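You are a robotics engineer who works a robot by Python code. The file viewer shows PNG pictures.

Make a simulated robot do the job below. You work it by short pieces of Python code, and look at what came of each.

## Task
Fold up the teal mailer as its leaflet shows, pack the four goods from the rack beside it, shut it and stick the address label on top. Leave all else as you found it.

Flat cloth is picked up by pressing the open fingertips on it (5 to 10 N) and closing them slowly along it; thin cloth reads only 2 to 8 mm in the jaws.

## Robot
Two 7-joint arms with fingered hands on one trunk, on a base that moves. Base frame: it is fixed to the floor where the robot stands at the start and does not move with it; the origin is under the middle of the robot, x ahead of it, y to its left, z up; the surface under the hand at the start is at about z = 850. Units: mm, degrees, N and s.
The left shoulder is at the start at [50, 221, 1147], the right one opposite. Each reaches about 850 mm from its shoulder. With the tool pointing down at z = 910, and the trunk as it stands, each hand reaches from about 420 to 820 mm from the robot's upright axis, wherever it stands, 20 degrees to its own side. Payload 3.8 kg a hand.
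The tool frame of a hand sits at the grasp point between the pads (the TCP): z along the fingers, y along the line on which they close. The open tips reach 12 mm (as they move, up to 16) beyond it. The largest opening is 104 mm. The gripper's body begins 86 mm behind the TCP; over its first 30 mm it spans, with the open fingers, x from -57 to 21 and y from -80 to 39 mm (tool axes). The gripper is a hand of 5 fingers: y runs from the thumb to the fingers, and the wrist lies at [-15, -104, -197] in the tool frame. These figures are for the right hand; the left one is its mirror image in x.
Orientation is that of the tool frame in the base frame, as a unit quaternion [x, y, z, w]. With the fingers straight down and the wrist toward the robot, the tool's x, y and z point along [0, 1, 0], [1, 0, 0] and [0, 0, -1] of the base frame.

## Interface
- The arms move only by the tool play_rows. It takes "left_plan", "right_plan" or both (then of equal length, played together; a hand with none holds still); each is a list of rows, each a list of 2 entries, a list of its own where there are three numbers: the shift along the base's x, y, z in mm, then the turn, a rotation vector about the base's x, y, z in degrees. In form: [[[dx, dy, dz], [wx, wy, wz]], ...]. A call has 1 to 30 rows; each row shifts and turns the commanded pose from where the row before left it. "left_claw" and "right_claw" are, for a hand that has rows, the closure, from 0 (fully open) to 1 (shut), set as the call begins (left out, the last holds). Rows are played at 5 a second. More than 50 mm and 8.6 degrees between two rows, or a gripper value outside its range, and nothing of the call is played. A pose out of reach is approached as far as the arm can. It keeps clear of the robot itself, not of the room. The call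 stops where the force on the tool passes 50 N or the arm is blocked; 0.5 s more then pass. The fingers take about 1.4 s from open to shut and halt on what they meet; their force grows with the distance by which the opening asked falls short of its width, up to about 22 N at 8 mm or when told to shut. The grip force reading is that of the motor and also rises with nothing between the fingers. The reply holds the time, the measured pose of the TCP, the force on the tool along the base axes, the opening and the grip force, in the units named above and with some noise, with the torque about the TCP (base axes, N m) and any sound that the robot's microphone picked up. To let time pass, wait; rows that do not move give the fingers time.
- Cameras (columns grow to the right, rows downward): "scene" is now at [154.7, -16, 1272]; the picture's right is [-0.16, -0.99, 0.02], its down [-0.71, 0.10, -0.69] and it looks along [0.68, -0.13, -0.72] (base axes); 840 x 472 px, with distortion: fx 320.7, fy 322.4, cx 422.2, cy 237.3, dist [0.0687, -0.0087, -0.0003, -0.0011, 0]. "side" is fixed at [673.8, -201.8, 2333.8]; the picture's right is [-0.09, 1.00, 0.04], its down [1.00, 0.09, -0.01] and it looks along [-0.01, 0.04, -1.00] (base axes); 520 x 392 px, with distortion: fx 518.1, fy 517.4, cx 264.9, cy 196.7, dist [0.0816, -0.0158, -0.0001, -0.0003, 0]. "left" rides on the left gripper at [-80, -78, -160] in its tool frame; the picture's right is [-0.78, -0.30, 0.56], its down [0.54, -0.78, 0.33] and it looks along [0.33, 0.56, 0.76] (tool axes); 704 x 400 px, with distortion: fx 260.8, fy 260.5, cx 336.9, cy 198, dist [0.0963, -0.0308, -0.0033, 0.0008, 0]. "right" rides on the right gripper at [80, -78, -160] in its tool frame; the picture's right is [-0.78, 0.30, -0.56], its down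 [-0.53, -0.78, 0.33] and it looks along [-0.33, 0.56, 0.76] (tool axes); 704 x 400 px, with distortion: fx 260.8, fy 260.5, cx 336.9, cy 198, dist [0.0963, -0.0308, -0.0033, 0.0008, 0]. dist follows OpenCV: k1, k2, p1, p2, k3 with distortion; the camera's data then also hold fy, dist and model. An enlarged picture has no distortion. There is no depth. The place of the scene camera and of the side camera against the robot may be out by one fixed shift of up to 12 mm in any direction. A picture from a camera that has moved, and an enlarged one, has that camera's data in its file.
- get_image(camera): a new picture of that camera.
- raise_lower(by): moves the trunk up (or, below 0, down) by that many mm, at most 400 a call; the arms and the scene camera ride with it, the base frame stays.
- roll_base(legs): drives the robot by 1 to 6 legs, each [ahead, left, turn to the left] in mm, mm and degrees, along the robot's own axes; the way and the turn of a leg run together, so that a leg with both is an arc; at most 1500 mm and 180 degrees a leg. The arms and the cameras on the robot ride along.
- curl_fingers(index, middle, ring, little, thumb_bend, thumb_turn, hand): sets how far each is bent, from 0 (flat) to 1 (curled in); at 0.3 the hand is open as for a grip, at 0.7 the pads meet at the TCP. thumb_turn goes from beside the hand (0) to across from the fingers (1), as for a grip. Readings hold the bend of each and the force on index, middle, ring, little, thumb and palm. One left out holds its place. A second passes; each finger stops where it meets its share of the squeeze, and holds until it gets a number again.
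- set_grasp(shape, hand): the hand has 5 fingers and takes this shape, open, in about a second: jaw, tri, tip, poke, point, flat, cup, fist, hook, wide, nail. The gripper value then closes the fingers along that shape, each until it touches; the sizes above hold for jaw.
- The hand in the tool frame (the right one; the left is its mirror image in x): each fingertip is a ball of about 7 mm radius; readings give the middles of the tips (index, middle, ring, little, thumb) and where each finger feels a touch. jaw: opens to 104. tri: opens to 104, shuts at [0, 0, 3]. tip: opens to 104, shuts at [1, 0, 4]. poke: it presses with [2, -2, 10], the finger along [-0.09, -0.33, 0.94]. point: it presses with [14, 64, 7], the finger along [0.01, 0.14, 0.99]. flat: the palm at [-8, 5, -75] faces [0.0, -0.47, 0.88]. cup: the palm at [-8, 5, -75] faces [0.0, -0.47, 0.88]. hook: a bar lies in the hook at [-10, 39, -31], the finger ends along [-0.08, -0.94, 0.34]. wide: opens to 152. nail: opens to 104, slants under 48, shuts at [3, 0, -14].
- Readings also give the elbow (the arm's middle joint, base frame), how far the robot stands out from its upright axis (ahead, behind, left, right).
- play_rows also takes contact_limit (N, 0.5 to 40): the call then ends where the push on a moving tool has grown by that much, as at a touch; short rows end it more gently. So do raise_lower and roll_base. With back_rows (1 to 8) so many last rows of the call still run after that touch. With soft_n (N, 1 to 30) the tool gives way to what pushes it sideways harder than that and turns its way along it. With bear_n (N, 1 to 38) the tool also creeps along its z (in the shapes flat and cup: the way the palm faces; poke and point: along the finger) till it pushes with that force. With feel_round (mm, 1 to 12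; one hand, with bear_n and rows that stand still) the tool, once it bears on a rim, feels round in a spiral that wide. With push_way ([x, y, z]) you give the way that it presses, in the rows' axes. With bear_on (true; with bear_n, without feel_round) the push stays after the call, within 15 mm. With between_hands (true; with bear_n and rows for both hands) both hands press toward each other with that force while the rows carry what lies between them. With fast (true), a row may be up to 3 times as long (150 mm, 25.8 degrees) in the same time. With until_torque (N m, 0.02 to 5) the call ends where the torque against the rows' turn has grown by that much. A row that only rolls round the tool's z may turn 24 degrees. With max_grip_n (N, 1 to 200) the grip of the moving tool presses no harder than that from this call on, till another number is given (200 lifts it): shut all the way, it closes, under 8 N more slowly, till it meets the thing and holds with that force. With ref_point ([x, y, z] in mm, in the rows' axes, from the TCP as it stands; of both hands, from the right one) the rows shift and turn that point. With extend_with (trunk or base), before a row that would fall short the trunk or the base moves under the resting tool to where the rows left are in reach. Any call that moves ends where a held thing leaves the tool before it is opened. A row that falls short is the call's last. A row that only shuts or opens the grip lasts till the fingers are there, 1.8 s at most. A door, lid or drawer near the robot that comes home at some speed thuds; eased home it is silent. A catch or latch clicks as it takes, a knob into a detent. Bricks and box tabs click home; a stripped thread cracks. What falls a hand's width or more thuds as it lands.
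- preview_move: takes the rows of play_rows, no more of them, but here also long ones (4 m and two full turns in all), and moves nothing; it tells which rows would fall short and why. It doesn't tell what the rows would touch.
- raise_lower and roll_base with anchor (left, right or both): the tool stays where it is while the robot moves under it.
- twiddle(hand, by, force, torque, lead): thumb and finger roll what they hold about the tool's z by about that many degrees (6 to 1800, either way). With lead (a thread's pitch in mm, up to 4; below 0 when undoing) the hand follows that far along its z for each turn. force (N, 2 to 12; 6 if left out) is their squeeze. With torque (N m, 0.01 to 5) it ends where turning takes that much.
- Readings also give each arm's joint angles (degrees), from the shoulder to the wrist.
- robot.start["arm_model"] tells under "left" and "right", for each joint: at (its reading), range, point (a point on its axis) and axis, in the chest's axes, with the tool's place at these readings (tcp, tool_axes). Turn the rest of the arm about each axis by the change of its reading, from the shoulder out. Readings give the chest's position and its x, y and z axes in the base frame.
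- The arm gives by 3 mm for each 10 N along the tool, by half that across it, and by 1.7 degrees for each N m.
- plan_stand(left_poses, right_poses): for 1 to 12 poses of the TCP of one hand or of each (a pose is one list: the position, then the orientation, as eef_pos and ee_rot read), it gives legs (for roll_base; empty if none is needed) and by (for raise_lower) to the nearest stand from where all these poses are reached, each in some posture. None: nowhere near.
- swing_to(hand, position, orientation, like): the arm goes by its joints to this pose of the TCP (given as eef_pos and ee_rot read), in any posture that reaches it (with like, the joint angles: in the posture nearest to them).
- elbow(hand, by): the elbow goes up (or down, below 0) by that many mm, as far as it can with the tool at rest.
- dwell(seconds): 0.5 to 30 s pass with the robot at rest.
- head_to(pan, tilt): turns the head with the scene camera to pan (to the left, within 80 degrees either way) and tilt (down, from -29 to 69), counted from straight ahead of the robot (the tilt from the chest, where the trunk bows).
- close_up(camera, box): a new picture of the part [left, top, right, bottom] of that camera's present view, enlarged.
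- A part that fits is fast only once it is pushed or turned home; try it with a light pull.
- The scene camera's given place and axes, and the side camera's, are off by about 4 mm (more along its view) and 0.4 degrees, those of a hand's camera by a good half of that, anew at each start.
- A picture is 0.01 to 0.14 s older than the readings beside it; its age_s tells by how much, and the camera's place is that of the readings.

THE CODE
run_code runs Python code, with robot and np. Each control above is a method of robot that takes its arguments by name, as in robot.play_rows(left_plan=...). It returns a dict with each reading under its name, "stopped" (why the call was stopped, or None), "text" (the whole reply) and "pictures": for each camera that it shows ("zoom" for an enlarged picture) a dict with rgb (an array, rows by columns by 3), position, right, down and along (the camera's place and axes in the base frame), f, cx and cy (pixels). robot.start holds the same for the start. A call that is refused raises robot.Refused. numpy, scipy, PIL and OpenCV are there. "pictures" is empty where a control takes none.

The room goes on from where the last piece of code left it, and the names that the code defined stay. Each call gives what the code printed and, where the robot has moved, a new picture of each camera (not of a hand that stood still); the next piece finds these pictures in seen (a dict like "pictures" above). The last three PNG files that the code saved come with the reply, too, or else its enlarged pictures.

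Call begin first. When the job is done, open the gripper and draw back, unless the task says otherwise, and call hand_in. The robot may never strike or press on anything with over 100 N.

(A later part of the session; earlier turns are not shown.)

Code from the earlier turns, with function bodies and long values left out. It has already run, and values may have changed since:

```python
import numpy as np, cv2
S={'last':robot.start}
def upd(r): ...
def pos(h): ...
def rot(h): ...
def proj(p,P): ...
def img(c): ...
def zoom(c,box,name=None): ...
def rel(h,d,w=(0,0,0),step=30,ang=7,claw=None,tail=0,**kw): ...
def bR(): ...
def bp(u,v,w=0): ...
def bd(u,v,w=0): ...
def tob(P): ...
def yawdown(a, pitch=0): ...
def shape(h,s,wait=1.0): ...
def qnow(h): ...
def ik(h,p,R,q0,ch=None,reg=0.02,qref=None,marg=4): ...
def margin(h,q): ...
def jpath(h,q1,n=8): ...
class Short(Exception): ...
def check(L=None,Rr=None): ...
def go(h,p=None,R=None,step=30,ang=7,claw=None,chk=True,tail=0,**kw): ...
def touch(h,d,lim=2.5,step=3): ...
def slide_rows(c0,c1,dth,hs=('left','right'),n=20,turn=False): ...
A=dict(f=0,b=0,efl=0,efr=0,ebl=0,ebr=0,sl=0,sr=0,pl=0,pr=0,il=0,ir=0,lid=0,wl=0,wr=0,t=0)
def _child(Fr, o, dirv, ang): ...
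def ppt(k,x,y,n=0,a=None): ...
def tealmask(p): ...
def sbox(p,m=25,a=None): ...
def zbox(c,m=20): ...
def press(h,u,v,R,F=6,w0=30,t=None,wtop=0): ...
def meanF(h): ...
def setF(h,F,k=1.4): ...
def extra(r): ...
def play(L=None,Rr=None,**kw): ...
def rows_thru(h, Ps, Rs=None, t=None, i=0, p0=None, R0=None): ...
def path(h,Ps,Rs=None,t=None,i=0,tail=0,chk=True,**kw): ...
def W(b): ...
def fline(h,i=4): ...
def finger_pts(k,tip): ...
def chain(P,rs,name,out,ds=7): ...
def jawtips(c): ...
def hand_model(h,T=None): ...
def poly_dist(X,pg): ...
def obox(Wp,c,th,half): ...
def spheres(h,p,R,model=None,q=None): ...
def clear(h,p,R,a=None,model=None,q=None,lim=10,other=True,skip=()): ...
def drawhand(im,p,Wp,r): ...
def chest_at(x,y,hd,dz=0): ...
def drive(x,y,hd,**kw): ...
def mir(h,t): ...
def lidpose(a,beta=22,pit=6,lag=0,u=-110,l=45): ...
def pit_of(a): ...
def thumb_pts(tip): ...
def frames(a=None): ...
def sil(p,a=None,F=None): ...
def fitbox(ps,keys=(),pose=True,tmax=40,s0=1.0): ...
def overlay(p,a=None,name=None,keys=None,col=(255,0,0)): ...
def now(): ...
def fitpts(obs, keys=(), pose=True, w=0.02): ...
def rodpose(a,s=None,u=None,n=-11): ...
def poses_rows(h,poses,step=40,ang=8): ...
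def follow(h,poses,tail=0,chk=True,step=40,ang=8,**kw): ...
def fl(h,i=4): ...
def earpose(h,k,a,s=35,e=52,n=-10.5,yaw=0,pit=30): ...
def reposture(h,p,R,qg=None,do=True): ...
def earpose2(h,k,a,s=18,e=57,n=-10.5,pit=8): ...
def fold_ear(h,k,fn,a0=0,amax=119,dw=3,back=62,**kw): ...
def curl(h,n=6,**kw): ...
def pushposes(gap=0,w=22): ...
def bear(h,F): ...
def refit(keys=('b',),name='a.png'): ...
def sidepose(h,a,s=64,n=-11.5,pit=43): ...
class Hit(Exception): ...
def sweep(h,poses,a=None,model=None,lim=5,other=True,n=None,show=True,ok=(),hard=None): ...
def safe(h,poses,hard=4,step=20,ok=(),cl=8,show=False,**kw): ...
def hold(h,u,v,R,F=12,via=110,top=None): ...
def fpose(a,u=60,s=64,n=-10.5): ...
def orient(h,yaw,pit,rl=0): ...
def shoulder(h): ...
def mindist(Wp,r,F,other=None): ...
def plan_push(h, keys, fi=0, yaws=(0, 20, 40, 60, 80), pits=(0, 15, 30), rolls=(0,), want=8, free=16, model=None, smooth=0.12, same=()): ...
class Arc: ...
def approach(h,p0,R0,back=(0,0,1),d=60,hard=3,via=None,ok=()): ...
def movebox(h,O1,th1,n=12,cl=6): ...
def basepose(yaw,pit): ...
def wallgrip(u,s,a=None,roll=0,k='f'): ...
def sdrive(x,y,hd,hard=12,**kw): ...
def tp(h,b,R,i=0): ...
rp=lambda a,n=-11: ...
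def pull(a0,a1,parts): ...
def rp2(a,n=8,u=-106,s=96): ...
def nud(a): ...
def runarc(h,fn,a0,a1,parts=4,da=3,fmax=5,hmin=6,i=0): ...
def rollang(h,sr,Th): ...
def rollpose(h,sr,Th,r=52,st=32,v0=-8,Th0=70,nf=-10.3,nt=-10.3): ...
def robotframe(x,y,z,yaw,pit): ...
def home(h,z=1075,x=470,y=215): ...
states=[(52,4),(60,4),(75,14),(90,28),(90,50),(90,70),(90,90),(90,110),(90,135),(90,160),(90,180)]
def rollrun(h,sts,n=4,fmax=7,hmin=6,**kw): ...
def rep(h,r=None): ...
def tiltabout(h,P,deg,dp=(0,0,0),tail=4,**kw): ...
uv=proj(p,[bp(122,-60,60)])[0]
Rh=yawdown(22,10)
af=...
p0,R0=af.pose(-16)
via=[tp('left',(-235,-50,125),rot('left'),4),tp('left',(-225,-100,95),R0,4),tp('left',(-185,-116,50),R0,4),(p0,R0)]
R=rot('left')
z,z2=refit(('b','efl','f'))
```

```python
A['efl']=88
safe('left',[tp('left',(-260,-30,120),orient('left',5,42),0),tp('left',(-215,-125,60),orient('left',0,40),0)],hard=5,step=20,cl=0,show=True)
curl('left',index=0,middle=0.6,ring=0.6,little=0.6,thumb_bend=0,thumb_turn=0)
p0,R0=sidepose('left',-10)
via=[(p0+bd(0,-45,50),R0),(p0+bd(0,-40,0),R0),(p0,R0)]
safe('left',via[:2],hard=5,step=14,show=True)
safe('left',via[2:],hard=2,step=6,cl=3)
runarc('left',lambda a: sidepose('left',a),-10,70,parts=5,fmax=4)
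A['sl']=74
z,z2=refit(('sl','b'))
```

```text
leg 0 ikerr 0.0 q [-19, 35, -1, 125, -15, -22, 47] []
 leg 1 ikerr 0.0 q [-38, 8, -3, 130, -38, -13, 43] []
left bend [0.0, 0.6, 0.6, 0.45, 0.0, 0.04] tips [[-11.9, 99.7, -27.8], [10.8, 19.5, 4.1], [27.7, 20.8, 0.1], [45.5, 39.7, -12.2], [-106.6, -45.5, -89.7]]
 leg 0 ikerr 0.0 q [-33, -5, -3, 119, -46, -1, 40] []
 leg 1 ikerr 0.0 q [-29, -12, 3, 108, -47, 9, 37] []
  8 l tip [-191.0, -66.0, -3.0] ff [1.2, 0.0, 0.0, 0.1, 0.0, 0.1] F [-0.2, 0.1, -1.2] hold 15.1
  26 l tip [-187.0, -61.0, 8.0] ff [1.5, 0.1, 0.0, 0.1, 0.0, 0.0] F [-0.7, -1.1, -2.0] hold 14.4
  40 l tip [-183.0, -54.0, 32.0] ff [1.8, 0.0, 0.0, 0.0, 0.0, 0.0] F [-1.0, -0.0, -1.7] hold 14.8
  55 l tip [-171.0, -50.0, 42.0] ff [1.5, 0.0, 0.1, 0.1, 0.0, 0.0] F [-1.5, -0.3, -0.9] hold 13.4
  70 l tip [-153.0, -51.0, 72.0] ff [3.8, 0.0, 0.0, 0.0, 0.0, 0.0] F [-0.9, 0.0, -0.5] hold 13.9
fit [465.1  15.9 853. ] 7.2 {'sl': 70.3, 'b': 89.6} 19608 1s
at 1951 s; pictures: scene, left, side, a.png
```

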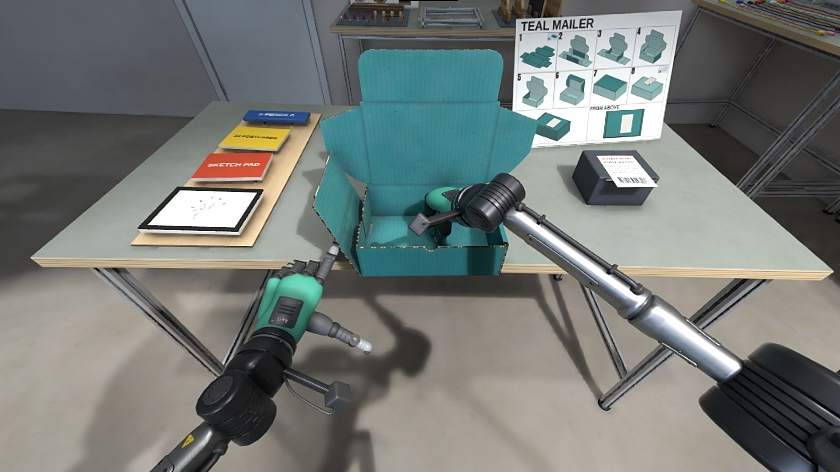

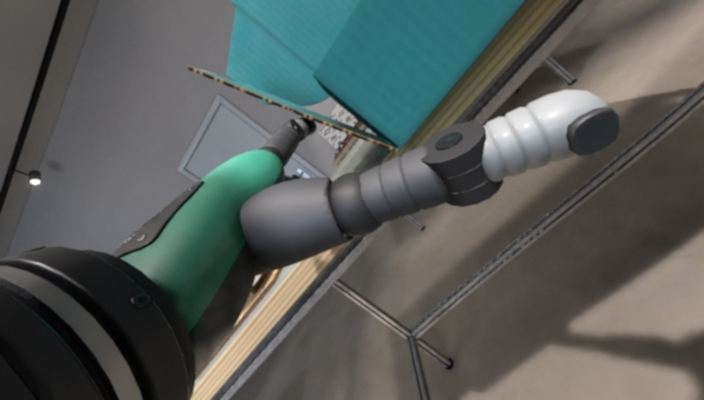

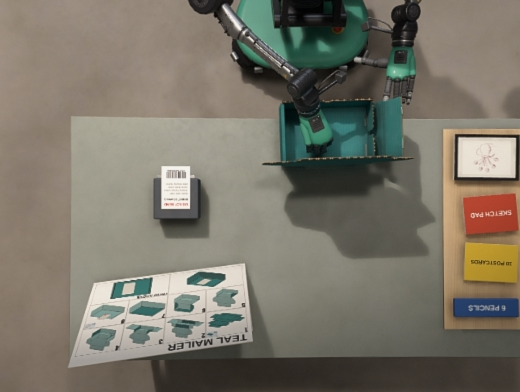

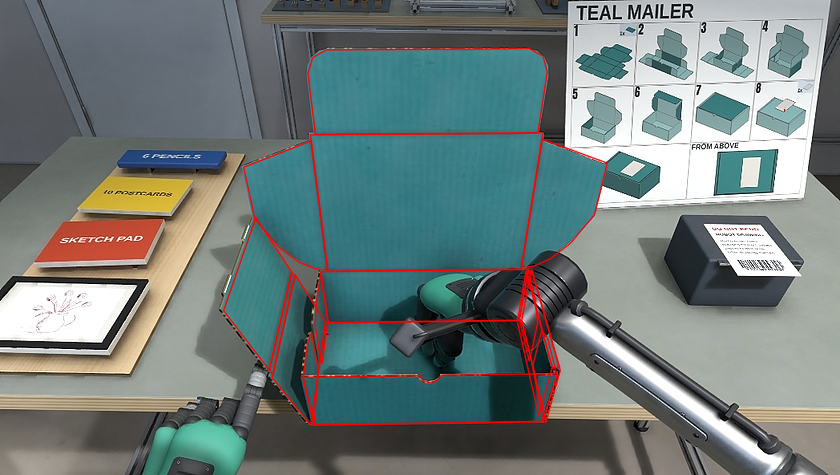

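```python
runarc('left',lambda a: sidepose('left',a),70,90,parts=3,da=2,fmax=4)
upd(robot.dwell(seconds=2))
follow('left',[sidepose('left',a) for a in (80,72,64,56,48)],tail=2)
A['sl']=62
R=rot('left')
safe('left',[tp('left',(-215,-75,45),R,0),tp('left',(-260,-90,70),R,0)],hard=3,step=14)
z,z2=refit(('sl','b'))
safe('left',[tp('left',(-310,-30,110),orient('left',5,35),0),(bp(-340,10,175),orient('left',15,22))],hard=8,step=20,cl=0,show=True)
shape('left','jaw',1); rel('left',[0,0,0],claw=0.17,tail=10,max_grip_n=14); S['leftc']=0.17
safe('right',[(pos('right')+bd(0,0,140),rot('right'))],hard=-3,step=15)
safe('right',[(bp(90,-60,210),yawdown(20,14))],hard=8,step=25,cl=0,show=True)
print(S['last']['left_fingertips'],qnow('left').round(),qnow('right').round())
```

```text
77 l tip [-164.0, -49.0, 50.0] ff [0.6, 0.0, 0.0, 0.0, 0.0, 0.0] F [-1.0, -0.0, -0.3] hold 14.4
stopped: stopped in row 7 (left hand): the force on the tool changed by as much as was asked; the comman
  85 l tip [-132.0, -50.0, 77.0] ff [2.3, 0.0, 0.0, 0.1, 0.1, 0.1] F [-1.3, -1.2, 3.6] hold 12.7
Traceback (most recent call last):
  File "code172", line 1, in <module>
    runarc('left',lambda a: sidepose('left',a),70,90,parts=3,da=2,fmax=4)
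    ~~~~~~^^^^^^^^^^^^^^^^^^^^^^^^^^^^^^^^^^^^^^^^^^^^^^^^^^^^^^^^^^^^^^^
Hit: halt
at 1957 s; pictures: scene, left, side
```

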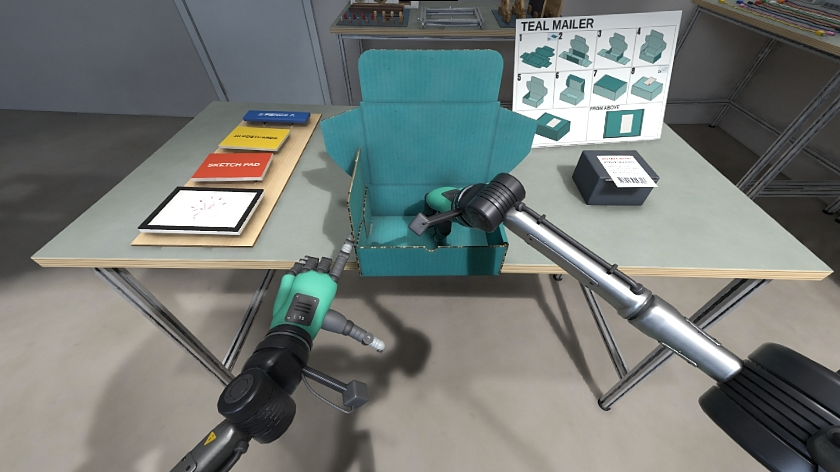

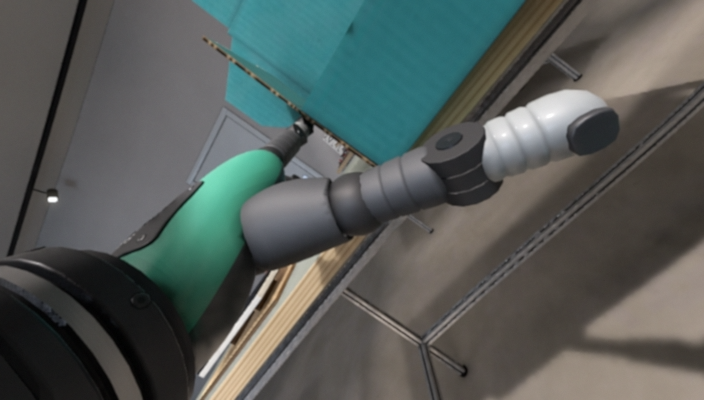

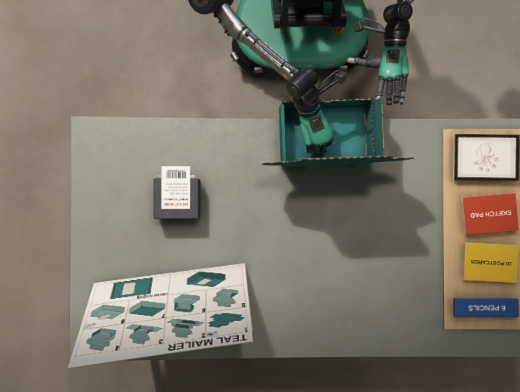

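```python
print(S['last']['stopped']); print(qnow('left').round(1))
p,R=sidepose('left',83); print((pos('left')-p).round(1),(rot('left')*R.inv()).as_rotvec(degrees=True).round(2))
rel('left',bd(-70,-12,-12),step=7,tail=3)
A['sl']=62
print(fl('left',0))
R=rot('left')
safe('left',[tp('left',(-260,-95,70),R,0)],hard=3,step=14)
# tracking test
for k,kw in enumerate([dict(contact_limit=6)]*4+[{}]*3):
    p0=pos('left'); R0=rot('left'); tgt=p0+bd(-3,0,3)
    r=follow('left',[(p0+bd(-1,0,1)*i,R0) for i in (1,2,3)],tail=3,**kw)
    print(k,((pos('left')-tgt)@bR()).round(1),(rot('left')*R0.inv()).as_rotvec(degrees=True).round(2),qnow('left').round(1),r['chest position'])
z,z2=refit(('sl','b'))
```

```text
stopped in row 7 (left hand): the force on the tool changed by as much as was asked; the commanded pose now lies on the row's line, as far along as the tool got
[-10.5  31.2 -25.4 122.6 -48.2 -36.   51.5]
[  3.8 -13.2  12.8] [-0.24 -1.49 -0.1 ]
l tip [-207.0, -63.0, 61.0] ff [0.0, 0.0, 0.0, 0.0, 0.0, 0.0] F [-0.4, -0.3, -0.1]
0 [ 0.4  1.8 -1. ] [0. 0. 0.] [-34.7  40.1   1.  127.5 -52.2 -19.8  67.5] [-112.5, -30.9, 1196.3]
1 [-2.   0.7 -1.5] [0. 0. 0.] [-35.2  40.8   1.9 127.8 -51.3 -19.8  67.6] [-112.5, -31.0, 1196.3]
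2 [1.3 0.4 2.1] [0. 0. 0.] [-35.8  41.4   2.7 128.1 -50.6 -19.8  67.7] [-112.5, -31.0, 1196.3]
3 [ 0.1 -1.2 -0.9] [0. 0. 0.] [-36.2  42.    3.3 128.5 -50.  -19.9  67.7] [-113.9, -32.1, 1195.0]
4 [-0.5  0.3 -0.3] [0. 0. 0.] [-36.7  42.6   4.3 128.6 -49.2 -19.7  67.9] [-113.6, -32.1, 1194.9]
5 [-0.7 -0.6  1.3] [0. 0. 0.] [-37.5  43.2   5.4 129.2 -48.5 -19.7  67.9] [-113.5, -32.1, 1194.9]
6 [ 0.4  0.6 -0.2] [0. 0. 0.] [-38.1  43.8   6.3 129.6 -47.7 -19.7  68. ] [-113.5, -32.1, 1194.9]
fit [465.4  16.  853. ] 7.4 {'sl': 57.2, 'b': 89.9} 15383 0s
at 1973 s; pictures: scene, left, side, a.png
```

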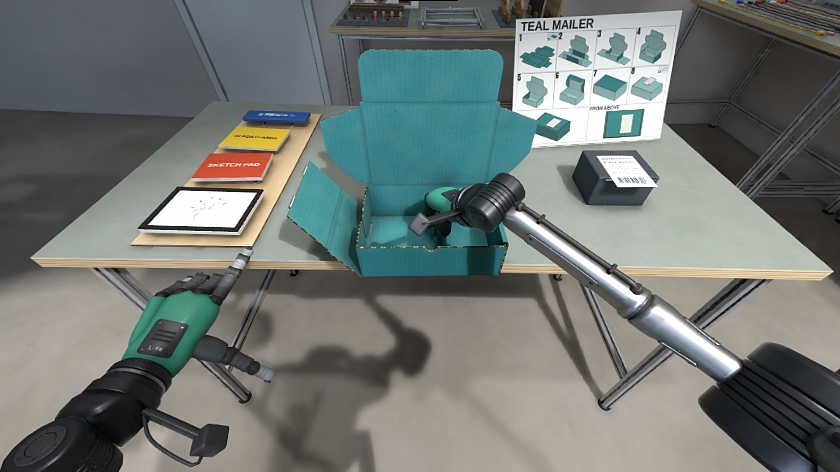

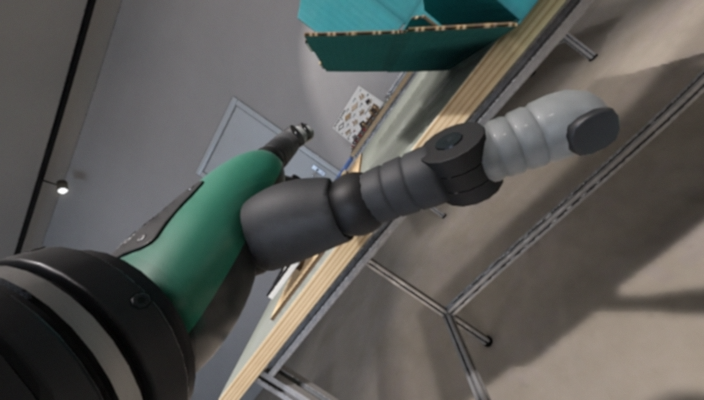

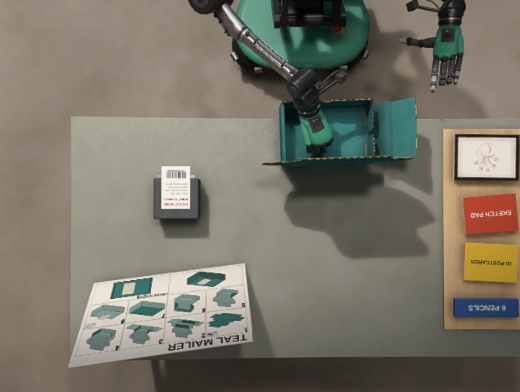

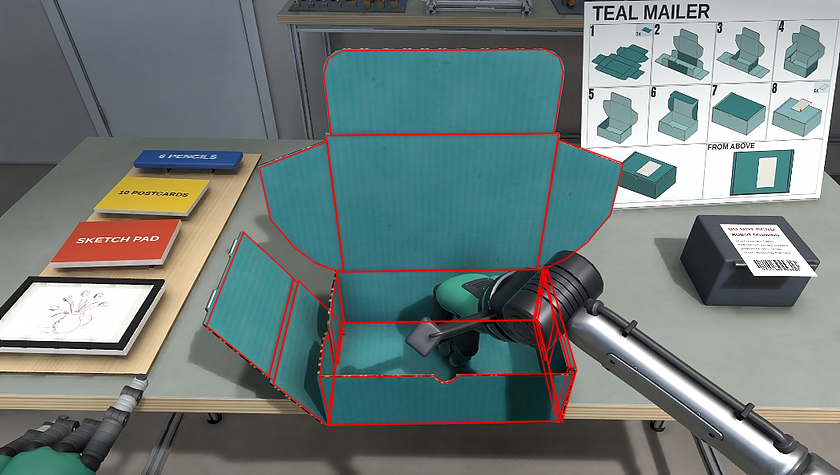

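```python
off=bd(-110,-50,20)
fn=lambda a:(sidepose('left',a)[0]+off,sidepose('left',a)[1])
safe('left',[fn(40)],hard=10,step=14)
for aa in np.array_split(np.linspace(40,90,22)[1:],5):
    rows=poses_rows('left',[fn(a) for a in aa])
    r=follow('left',[fn(a) for a in aa],tail=3,contact_limit=6); p,R=fn(aa[-1])
    e1=((pos('left')-p)@bR()).round(1); a1=(rot('left')*R.inv()).as_rotvec(degrees=True).round(2); t1=r['time_s']
    r=upd(robot.dwell(seconds=1)); print(round(aa[-1]),e1,a1,'after dwell',((pos('left')-p)@bR()).round(1),t1,r['chest position'],r['left_ee_rot'],np.round(rows[0],1).tolist())
```

```text
52 [-0.4  0.4 -0.3] [-0.26 -0.07  0.18] after dwell [-0.2  0.  -0.1] 1977.3 [-114.0, -32.2, 1195.5] [0.672, 0.642, 0.317, 0.186] [[1.1, 0.2, 2.4], [0.6, 0.1, -0.0]]
61 [-0.2 -0.4 -0.6] [-0.15  0.02 -0.23] after dwell [-0.2 -0.4 -0.6] 1980.1 [-113.6, -32.1, 1195.5] [0.686, 0.629, 0.323, 0.173] [[0.2, -1.0, 2.5], [0.7, 0.3, -0.5]]
71 [-0.6  1.4  0.3] [ 0.13  0.05 -0.12] after dwell [-0.7  1.1  0.4] 1982.8 [-113.9, -32.1, 1195.5] [0.69, 0.623, 0.335, 0.156] [[0.6, -1.5, 2.6], [0.7, 0.0, 0.2]]
80 [ 0.8 -0.7  1. ] [0.19 0.18 0.18] after dwell [ 0.6 -0.5  0.8] 1985.6 [-113.7, -32.1, 1195.5] [0.692, 0.619, 0.345, 0.139] [[-0.8, -2.4, 1.3], [0.4, 0.0, 0.1]]
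90 [-0.  -0.4 -0.2] [-0.05 -0.2   0.02] after dwell [-0.  -0.5 -0.2] 1988.4 [-112.7, -31.7, 1195.1] [0.695, 0.611, 0.356, 0.128] [[0.6, -1.2, 0.5], [0.4, -0.1, -0.3]]
at 1989 s; pictures: scene, left, side
```

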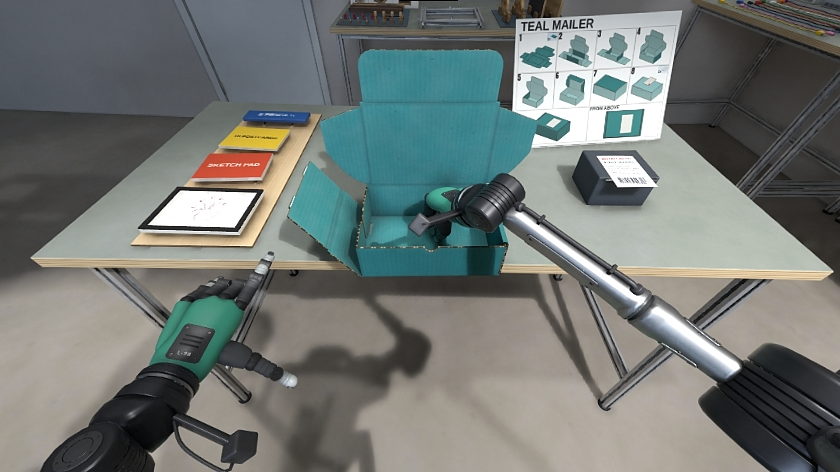

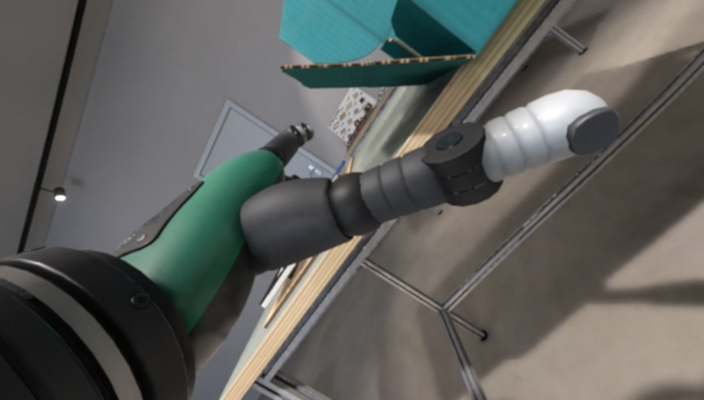

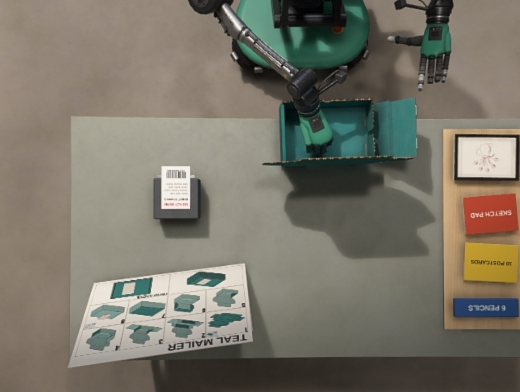

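```python
safe('left',[tp('left',(-310,-30,115),orient('left',5,35),0),(bp(-340,10,180),orient('left',15,22))],hard=8,step=20,cl=0,show=True)
shape('left','jaw',1); rel('left',[0,0,0],claw=0.17,tail=10,max_grip_n=14); S['leftc']=0.17
safe('right',[(pos('right')+bd(0,0,140),rot('right'))],hard=-3,step=15)
safe('right',[(bp(90,-70,210),yawdown(20,14))],hard=8,step=25,cl=0,show=True)
print(S['last']['left_fingertips'],qnow('left').round(),qnow('right').round())
sdrive(-50,60,-10)
upd(robot.head_to(pan=4,tilt=42))
z,z2=refit(('sl','f','b'))
```

```text
leg 0 ikerr 0.0 q [-27, 63, 4, 126, -16, -27, 75] []
 leg 1 ikerr 0.0 q [36, 71, -24, 108, 62, -45, 16] []
 leg 0 ikerr 0.0 q [51, 41, -33, 125, 42, -83, 32] []
[[-5.3, 49.7, 4.1], [11.0, 49.7, 3.9], [28.2, 50.5, 0.1], [42.0, 47.3, -14.0], [0.1, -51.1, 2.3]] [ 37.  71. -25. 108.  62. -45.  16.] [ 52.  42. -34. 124.  43. -83.  32.]
base [-49.1, 61.6, -10.0] None stops so far: 1, the hardest at 53 N
fit [465.8  17.5 853. ] 6.9 {'sl': 57.3, 'f': 88.0, 'b': 89.6} 17327 1s
at 2008 s; pictures: scene, right, left, side, a.png
```

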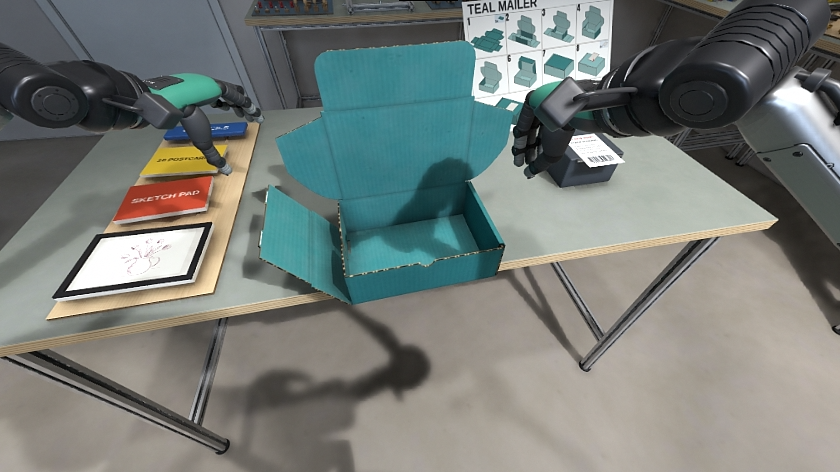

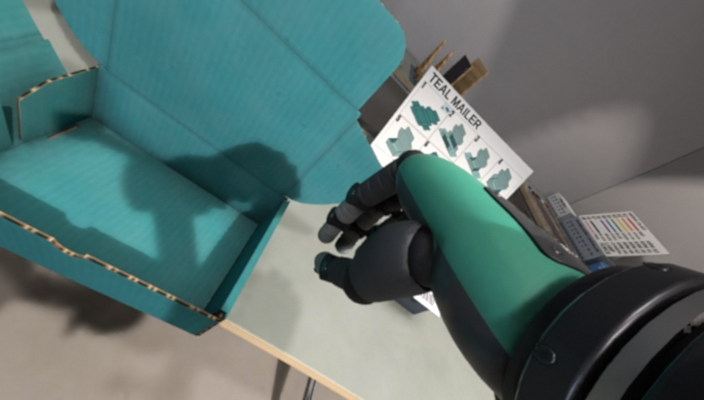

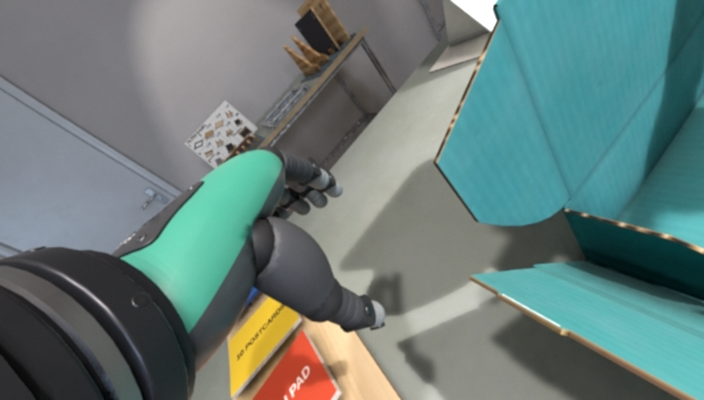

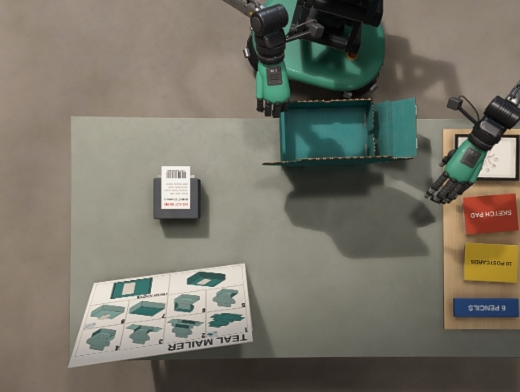

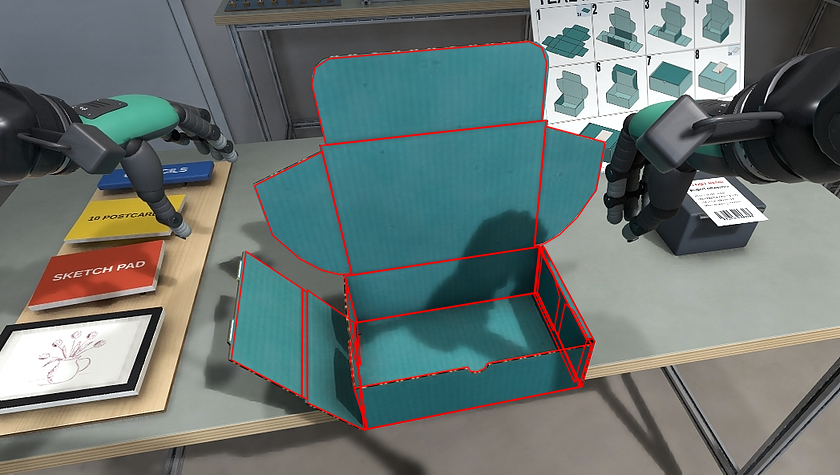

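```python
src='''
def rollpose(h,sr,Th,r=52,st=32,v0=-8,Th0=70,nf=-10.3,nt=-10.3):
    n='r' if h=='right' else 'l'; sg=1 if h=='right' else -1
    a=rollang(h,sr,Th); P=ppt('i'+n,v0,r,nf,a)
    a2=rollang(h,90 if Th<Th0 else sr,max(Th,Th0)); P2=ppt('i'+n,v0,r,nf,a2); T=ppt('s'+n,v0,st,nt,a2)
    d=P2-T; L=np.hypot(d[0],d[2]); tilt=np.degrees(np.arctan2(d[2],-sg*d[0]))
    tilt-=float(np.interp(sr,[55,88],[16,0]))
    c=float(np.clip((119-L)/104,0,1)); R=yawdown(sg*90,tilt+np.degrees(np.arctan2(1.6,L)))
    tip=np.array([0,59-52*c,4.0]); return W(P)-R.apply(tip),R,c,tilt
'''
open('lib29.py','w').write(src); exec(src)
Rh=yawdown(8,14)
hold('right',35,10,Rh,F=16,via=135,top=[(bp(60,-10,190),yawdown(8,14))])
oth=spheres('right',pos('right'),rot('right'),None,qnow('right'))
p0,R0,c0,_=rollpose('left',48,2,nt=-12.5)
via=[(bp(-320,20,190),yawdown(-55,30)),(p0+bd(-45,0,55),R0),(p0+bd(-22,0,8),R0),(p0,R0)]
sweep('left',via,lim=30)
q=qnow('left')
for p,R in via: q,e=ik('left',p,R,q)
for sr,Th in states[1:]:
    p,R,c,t=rollpose('left',sr,Th,nt=-12.5); q,e=ik('left',p,R,q)
    print((sr,Th),q.round().astype(int).tolist(),round(e,1),[x for x in clear('left',p,R,rollang('left',max(sr,60),Th),hand_model('left',jawtips(c)),q,lim=25,other=oth) if x[2] not in('il','sl','pl','efl','ebl')][:5])
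```

```text
stopped: stopped in row 8 (right hand): the force on the tool changed by as much as was asked; the comma
r tip [34.0, 10.0, 11.0] ff [0.0, 0.0, 0.0, 0.0, 14.8, 0.0] F [1.4, -3.7, 13.2]
 leg 0 ikerr 0.0 q [67, 109, -72, 117, 159, -30, -75] []
 leg 1 ikerr 13.5 q [135, 97, -143, 95, 160, -67, -98] []
 leg 2 ikerr 28.0 q [128, 94, -143, 99, 160, -57, -102] [(6.4, 'thumb', 'rack')]
 leg 3 ikerr 32.7 q [127, 92, -143, 102, 160, -52, -102] [(12.6, 'thumb', 'rack'), (16.3, 'middle', 'il'), (19.2, 'ring', 'il'), (19.5, 'index', 'il'), (25.9, 'little', 'il')]
(60, 4) [129, 92, -143, 106, 160, -49, -99] 36.3 []
(75, 14) [130, 93, -143, 113, 160, -40, -96] 56.7 []
(90, 28) [22, 62, -32, 94, 160, -56, -102] 0.1 []
(90, 50) [24, 59, -34, 93, 158, -54, -102] 0.0 []
(90, 70) [25, 56, -36, 92, 156, -53, -103] 0.0 [(19.0, 'wrist', 'rack')]
(90, 90) [31, 60, -42, 96, 147, -48, -93] 0.0 []
(90, 110) [39, 62, -48, 99, 134, -45, -80] 0.0 []
(90, 135) [48, 62, -56, 101, 117, -46, -62] 0.0 []
(90, 160) [56, 60, -61, 102, 101, -54, -46] 0.0 []
(90, 180) [62, 57, -65, 102, 91, -62, -36] 0.0 [(21.5, 'middle', 'base'), (21.6, 'index', 'base'), (24.5, 'middle', 'table'), (24.6, 'index', 'table')]
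at 2023 s; pictures: scene, right, side
```

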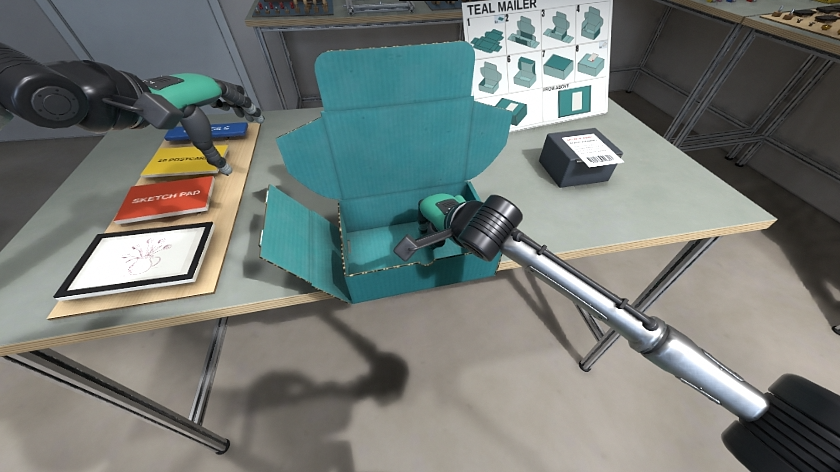

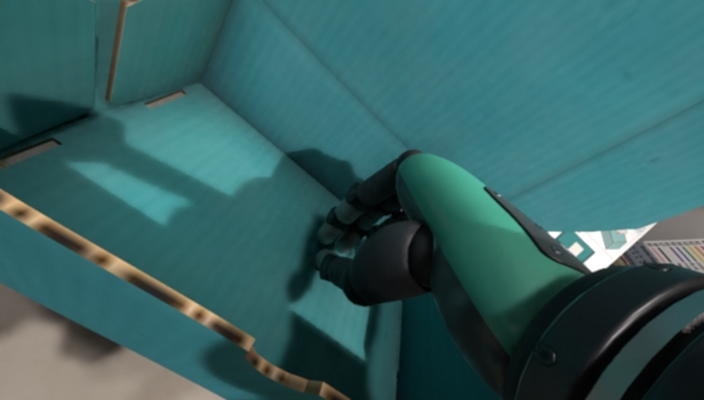

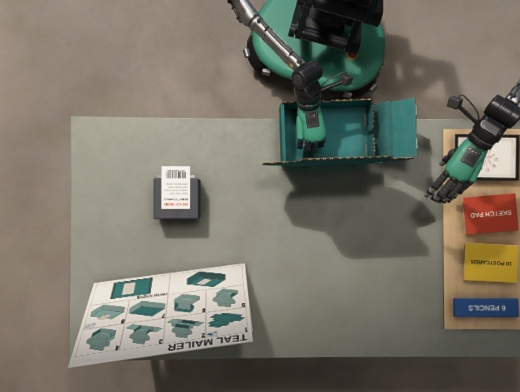

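```python
print(qnow('left').round(),S['last']['left_elbow'])
r=upd(robot.elbow(hand='left',by=-140)); print(qnow('left').round(),r['left_elbow'],r['stopped'],fl('right'))
via=[(bp(-330,20,190),yawdown(-55,30)),(p0+bd(-35,0,70),R0),(p0+bd(-14,0,14),R0),(p0,R0)]
sweep('left',via,lim=30)
rows=poses_rows('left',via+[rollpose('left',sr,Th,nt=-12.5)[:2] for sr,Th in states[1:]],step=60,ang=12)
print(len(rows)); print(robot.preview_move(left_plan=rows[:30])['text'][-500:])
```

```text
[ 37.  71. -25. 108.  62. -45.  16.] [150.5, 527.1, 1112.2]
[ 28.  30.   9. 108.  43. -75. -10.] [176.1, 394.3, 973.7] None r tip [36.0, 11.0, 9.0] ff [0.0, 0.0, 0.1, 0.0, 16.3, 0.0] F [1.5, -1.9, 16.4]
 leg 0 ikerr 0.0 q [10, 29, 40, 115, 82, -89, -39] []
 leg 1 ikerr 0.0 q [18, 30, 31, 92, 101, -108, -65] []
 leg 2 ikerr 0.0 q [15, 26, 28, 90, 97, -105, -72] [(16.2, 'thumb', 'rack'), (20.9, 'middle', 'il'), (23.7, 'index', 'il'), (23.8, 'ring', 'il')]
 leg 3 ikerr 0.0 q [14, 24, 27, 90, 96, -103, -74] [(16.3, 'middle', 'il'), (17.6, 'thumb', 'rack'), (19.2, 'ring', 'il'), (19.5, 'index', 'il'), (25.9, 'little', 'il')]
20
every row is in reach
left fingertips at the last pose, as now bent (base frame): [[444.0, 89.0, 879.0], [460.0, 91.0, 879.0], [477.0, 91.0, 883.0], [491.0, 96.0, 897.0], [437.0, 189.0, 887.0]]
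at 2025 s; pictures: scene, right, side
```

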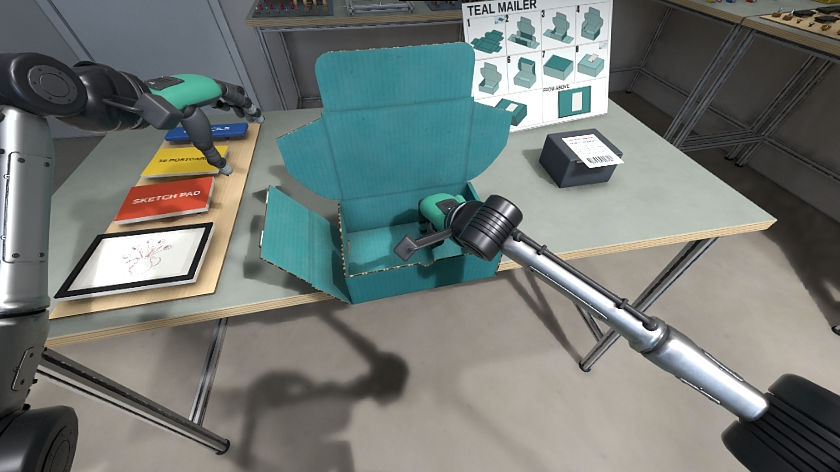

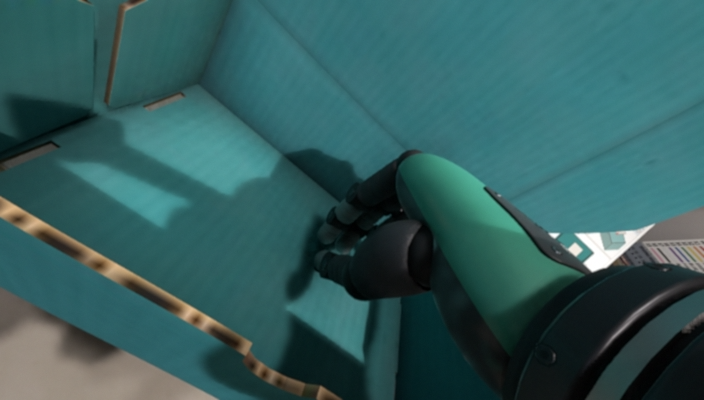

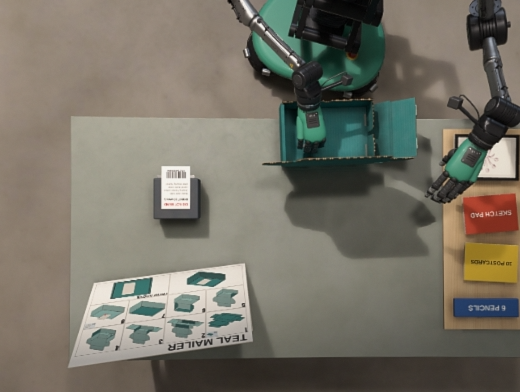

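```python
r=upd(robot.elbow(hand='left',by=40)); print(qnow('left').round())
safe('left',via[:2],hard=10,step=25,cl=0,show=True)
safe('left',via[2:],hard=8,step=12,show=True)
print(qnow('left').round(),S['last']['left_elbow'])
rollrun('left',[(48,2),(60,5),(75,14),(88,26),(90,42),(90,58)],nt=-12.8)
A.update(rollang('left',90,58))
z=zbox('scene',40); z2=zbox('side',30); overlay(z,name='a.png'); overlay(z2,name='b.png')
```

```text
[ 27.  45.   0. 108.  51. -65.   1.]
 leg 0 ikerr 0.0 q [0, 39, 39, 115, 91, -77, -38] []
 leg 1 ikerr 0.0 q [12, 39, 25, 92, 111, -99, -68] []
 leg 0 ikerr 0.0 q [8, 37, 20, 90, 110, -94, -75] []
 leg 1 ikerr 0.0 q [8, 36, 19, 90, 109, -92, -76] []
[  8.  36.  18.  90. 109. -91. -76.] [95.8, 440.5, 965.0]
(60, 5) l tip [-199.0, 2.0, 118.0] ff [0.0, 0.1, 0.0, 0.0, 0.0, 0.0] F [-0.3, 0.1, 0.2] th [-279.0, -8.0, 54.0] hold 16.0 
(75, 14) l tip [-160.0, 2.0, 136.0] ff [0.5, 0.0, 0.0, 0.1, 0.0, 0.0] F [-0.3, 0.2, -0.3] th [-230.0, -10.0, 62.0] hold 15.3 
(88, 26) l tip [-116.0, 3.0, 139.0] ff [0.5, 0.4, 0.0, 0.0, 0.0, 0.0] F [-1.3, 0.3, 0.1] th [-177.0, -8.0, 57.0] hold 15.3 
(90, 42) l tip [-98.0, 3.0, 132.0] ff [0.0, 2.3, 0.0, 0.0, 0.1, 0.1] F [-2.5, -0.3, 0.6] th [-160.0, -8.0, 50.0] hold 16.2 
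(90, 58) l tip [-84.0, 4.0, 124.0] ff [0.1, 1.9, 0.0, 0.1, 0.0, 0.0] F [-2.2, 0.3, 1.3] th [-147.0, -7.0, 40.0] hold 15.6
at 2044 s; pictures: scene, left, side, a.png, b.png
```

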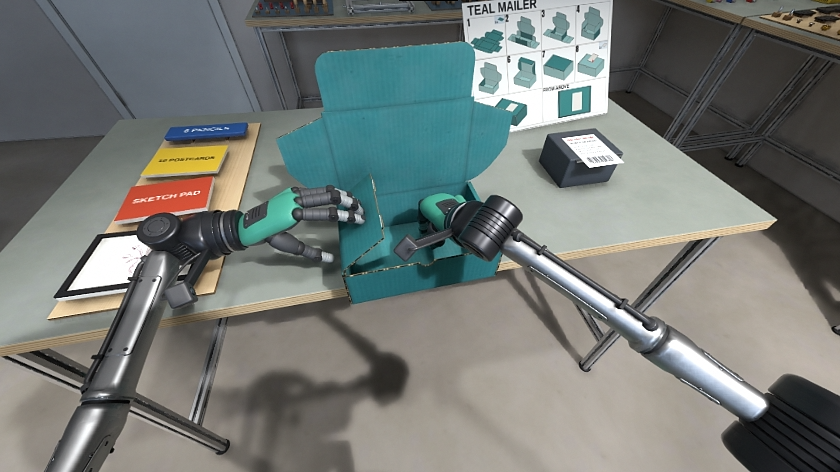

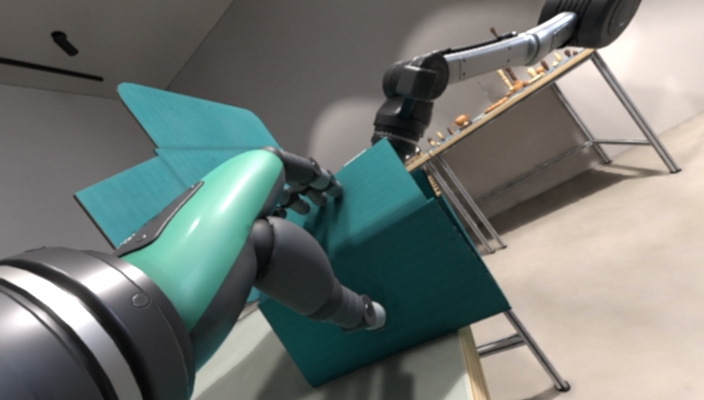

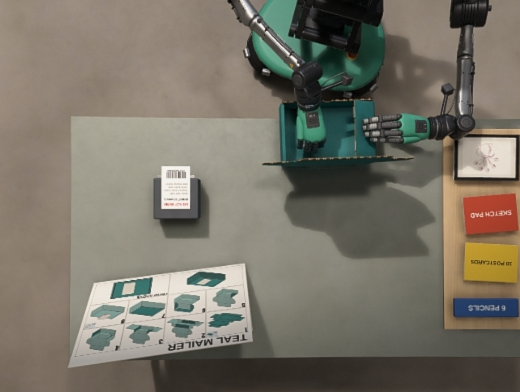

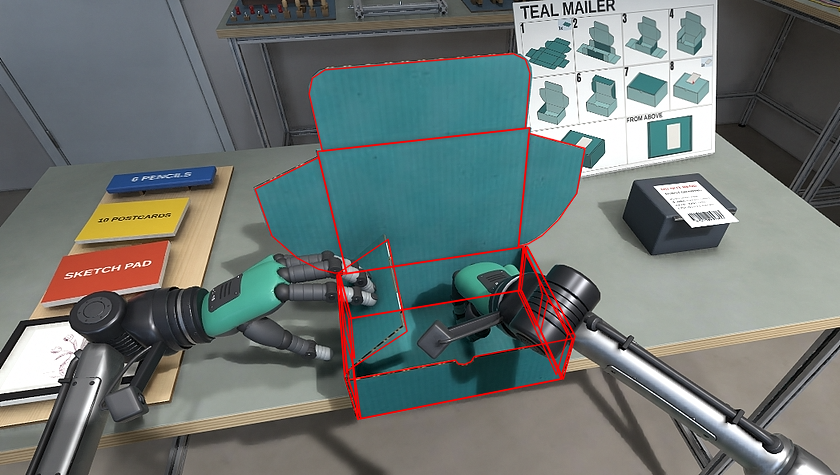

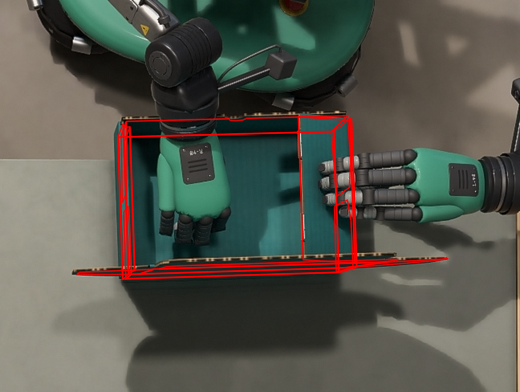

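```python
rollrun('left',[(90,58),(90,70),(90,80),(90,90),(90,100),(90,110)],n=3,nt=-12.5,fmax=8)
for (a,b,r_,st_) in [(110,120,54,30),(120,130,56,28),(130,140,58,26),(140,150,60,24),(150,158,61,22),(158,165,61,21)]:
    rollrun('left',[(90,a),(90,b)],n=3,nt=-12.0,fmax=8,r=r_,st=st_)
A.update(rollang('left',90,165))
z=zbox('scene',40); overlay(z,name='a.png')
p=img('right'); uv=proj(p,[bp(-110,-40,0),bp(-110,60,0),bp(-110,0,40)]); print(uv)
RB=[max(0,uv[:,0].min()-30),max(0,uv[:,1].min()-20),min(704,uv[:,0].max()+30),min(400,uv[:,1].max()+25)]
z=zoom('right',RB,'b.png')
```

```text
(90, 70) l tip [-76.0, 2.0, 113.0] ff [0.6, 1.7, 0.1, 0.0, 0.1, 0.1] F [-1.2, 0.0, 2.0] th [-138.0, -9.0, 30.0] hold 15.7 
(90, 80) l tip [-72.0, 5.0, 107.0] ff [0.4, 1.5, 0.0, 0.0, 0.0, 0.1] F [-1.2, 0.3, 1.8] th [-138.0, -8.0, 33.0] hold 15.5 
(90, 90) l tip [-69.0, 5.0, 95.0] ff [0.6, 1.6, 0.0, 0.0, 0.1, 0.0] F [-0.2, 1.2, 2.0] th [-137.0, -7.0, 32.0] hold 15.4 
(90, 100) l tip [-68.0, 1.0, 87.0] ff [0.8, 1.2, 0.1, 0.0, 0.0, 0.1] F [-0.1, -0.0, 2.0] th [-139.0, -11.0, 32.0] hold 15.7 
(90, 110) l tip [-66.0, 3.0, 76.0] ff [1.0, 1.1, 0.0, 0.1, 0.0, 0.1] F [0.2, 0.3, 2.2] th [-138.0, -8.0, 31.0] hold 15.8 
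(90, 120) l tip [-69.0, 6.0, 68.0] ff [1.0, 0.6, 0.0, 0.0, 0.0, 0.0] F [0.5, -0.2, 1.6] th [-137.0, -6.0, 31.0] hold 15.8 
(90, 130) l tip [-69.0, 3.0, 56.0] ff [0.6, 1.0, 0.1, 0.0, 0.0, 0.0] F [0.5, 0.2, 1.6] th [-137.0, -10.0, 26.0] hold 16.3 
(90, 140) l tip [-74.0, 2.0, 46.0] ff [1.3, 1.2, 0.1, 0.0, 0.1, 0.0] F [1.2, -0.1, 2.2] th [-138.0, -9.0, 25.0] hold 16.3 
(90, 150) l tip [-79.0, 6.0, 35.0] ff [0.8, 1.4, 0.0, 0.0, 0.0, 0.0] F [1.6, -0.1, 1.4] th [-137.0, -5.0, 24.0] hold 16.5 
stopped: stopped in row 6 (left hand): the held thing left the tool; the commanded pose is now the measu
(90, 158) l tip [-85.0, 3.0, 29.0] ff [0.5, 0.6, 0.3, 0.0, 0.0, 0.1] F [1.1, 1.1, 0.6] th [-138.0, -9.0, 22.0] hold 14.7 
Traceback (most recent call last):
  File "code179", line 3, in <module>
    rollrun('left',[(90,a),(90,b)],n=3,nt=-12.0,fmax=8,r=r_,st=st_)
    ~~~~~~~^^^^^^^^^^^^^^^^^^^^^^^^^^^^^^^^^^^^^^^^^^^^^^^^^^^^^^^^
Hit: halt
at 2060 s; pictures: scene, left, side
```

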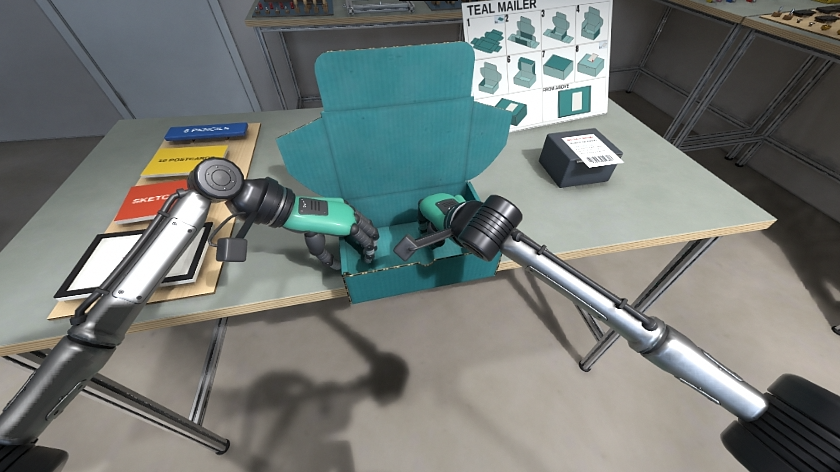

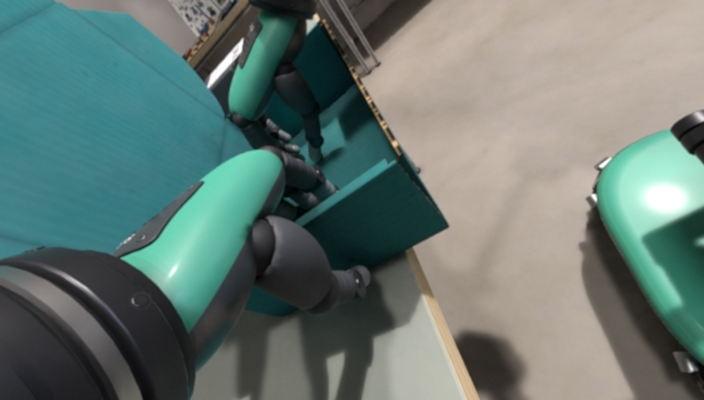

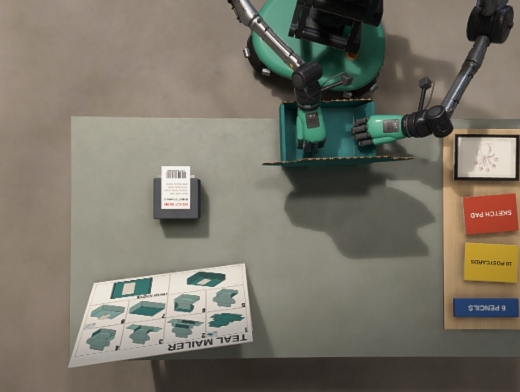

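```python
rollrun('left',[(90,158),(90,166)],n=3,nt=-9.8,fmax=8,r=61,st=20)
A.update(rollang('left',90,166))
p=img('right'); uv=proj(p,[bp(-110,-40,0),bp(-110,60,0),bp(-110,0,40)]); print(uv)
RB=[max(0,uv[:,0].min()-30),max(0,uv[:,1].min()-20),min(704,uv[:,0].max()+30),min(400,uv[:,1].max()+25)]
z=zoom('right',RB,'b.png'); print(S['last']['left_grip_width'])
```

```text
(90, 166) l tip [-91.0, 3.0, 26.0] ff [2.8, 2.0, 1.4, 0.3, 2.4, 0.0] F [3.0, 0.1, 2.1] th [-130.0, -9.0, 23.0] hold 16.9 
[[ 28.22724734 174.71397214]
 [187.9086538  104.58921396]
 [121.48237093  82.08661724]]
27.4
at 2062 s; pictures: scene, left, side, b.png
```

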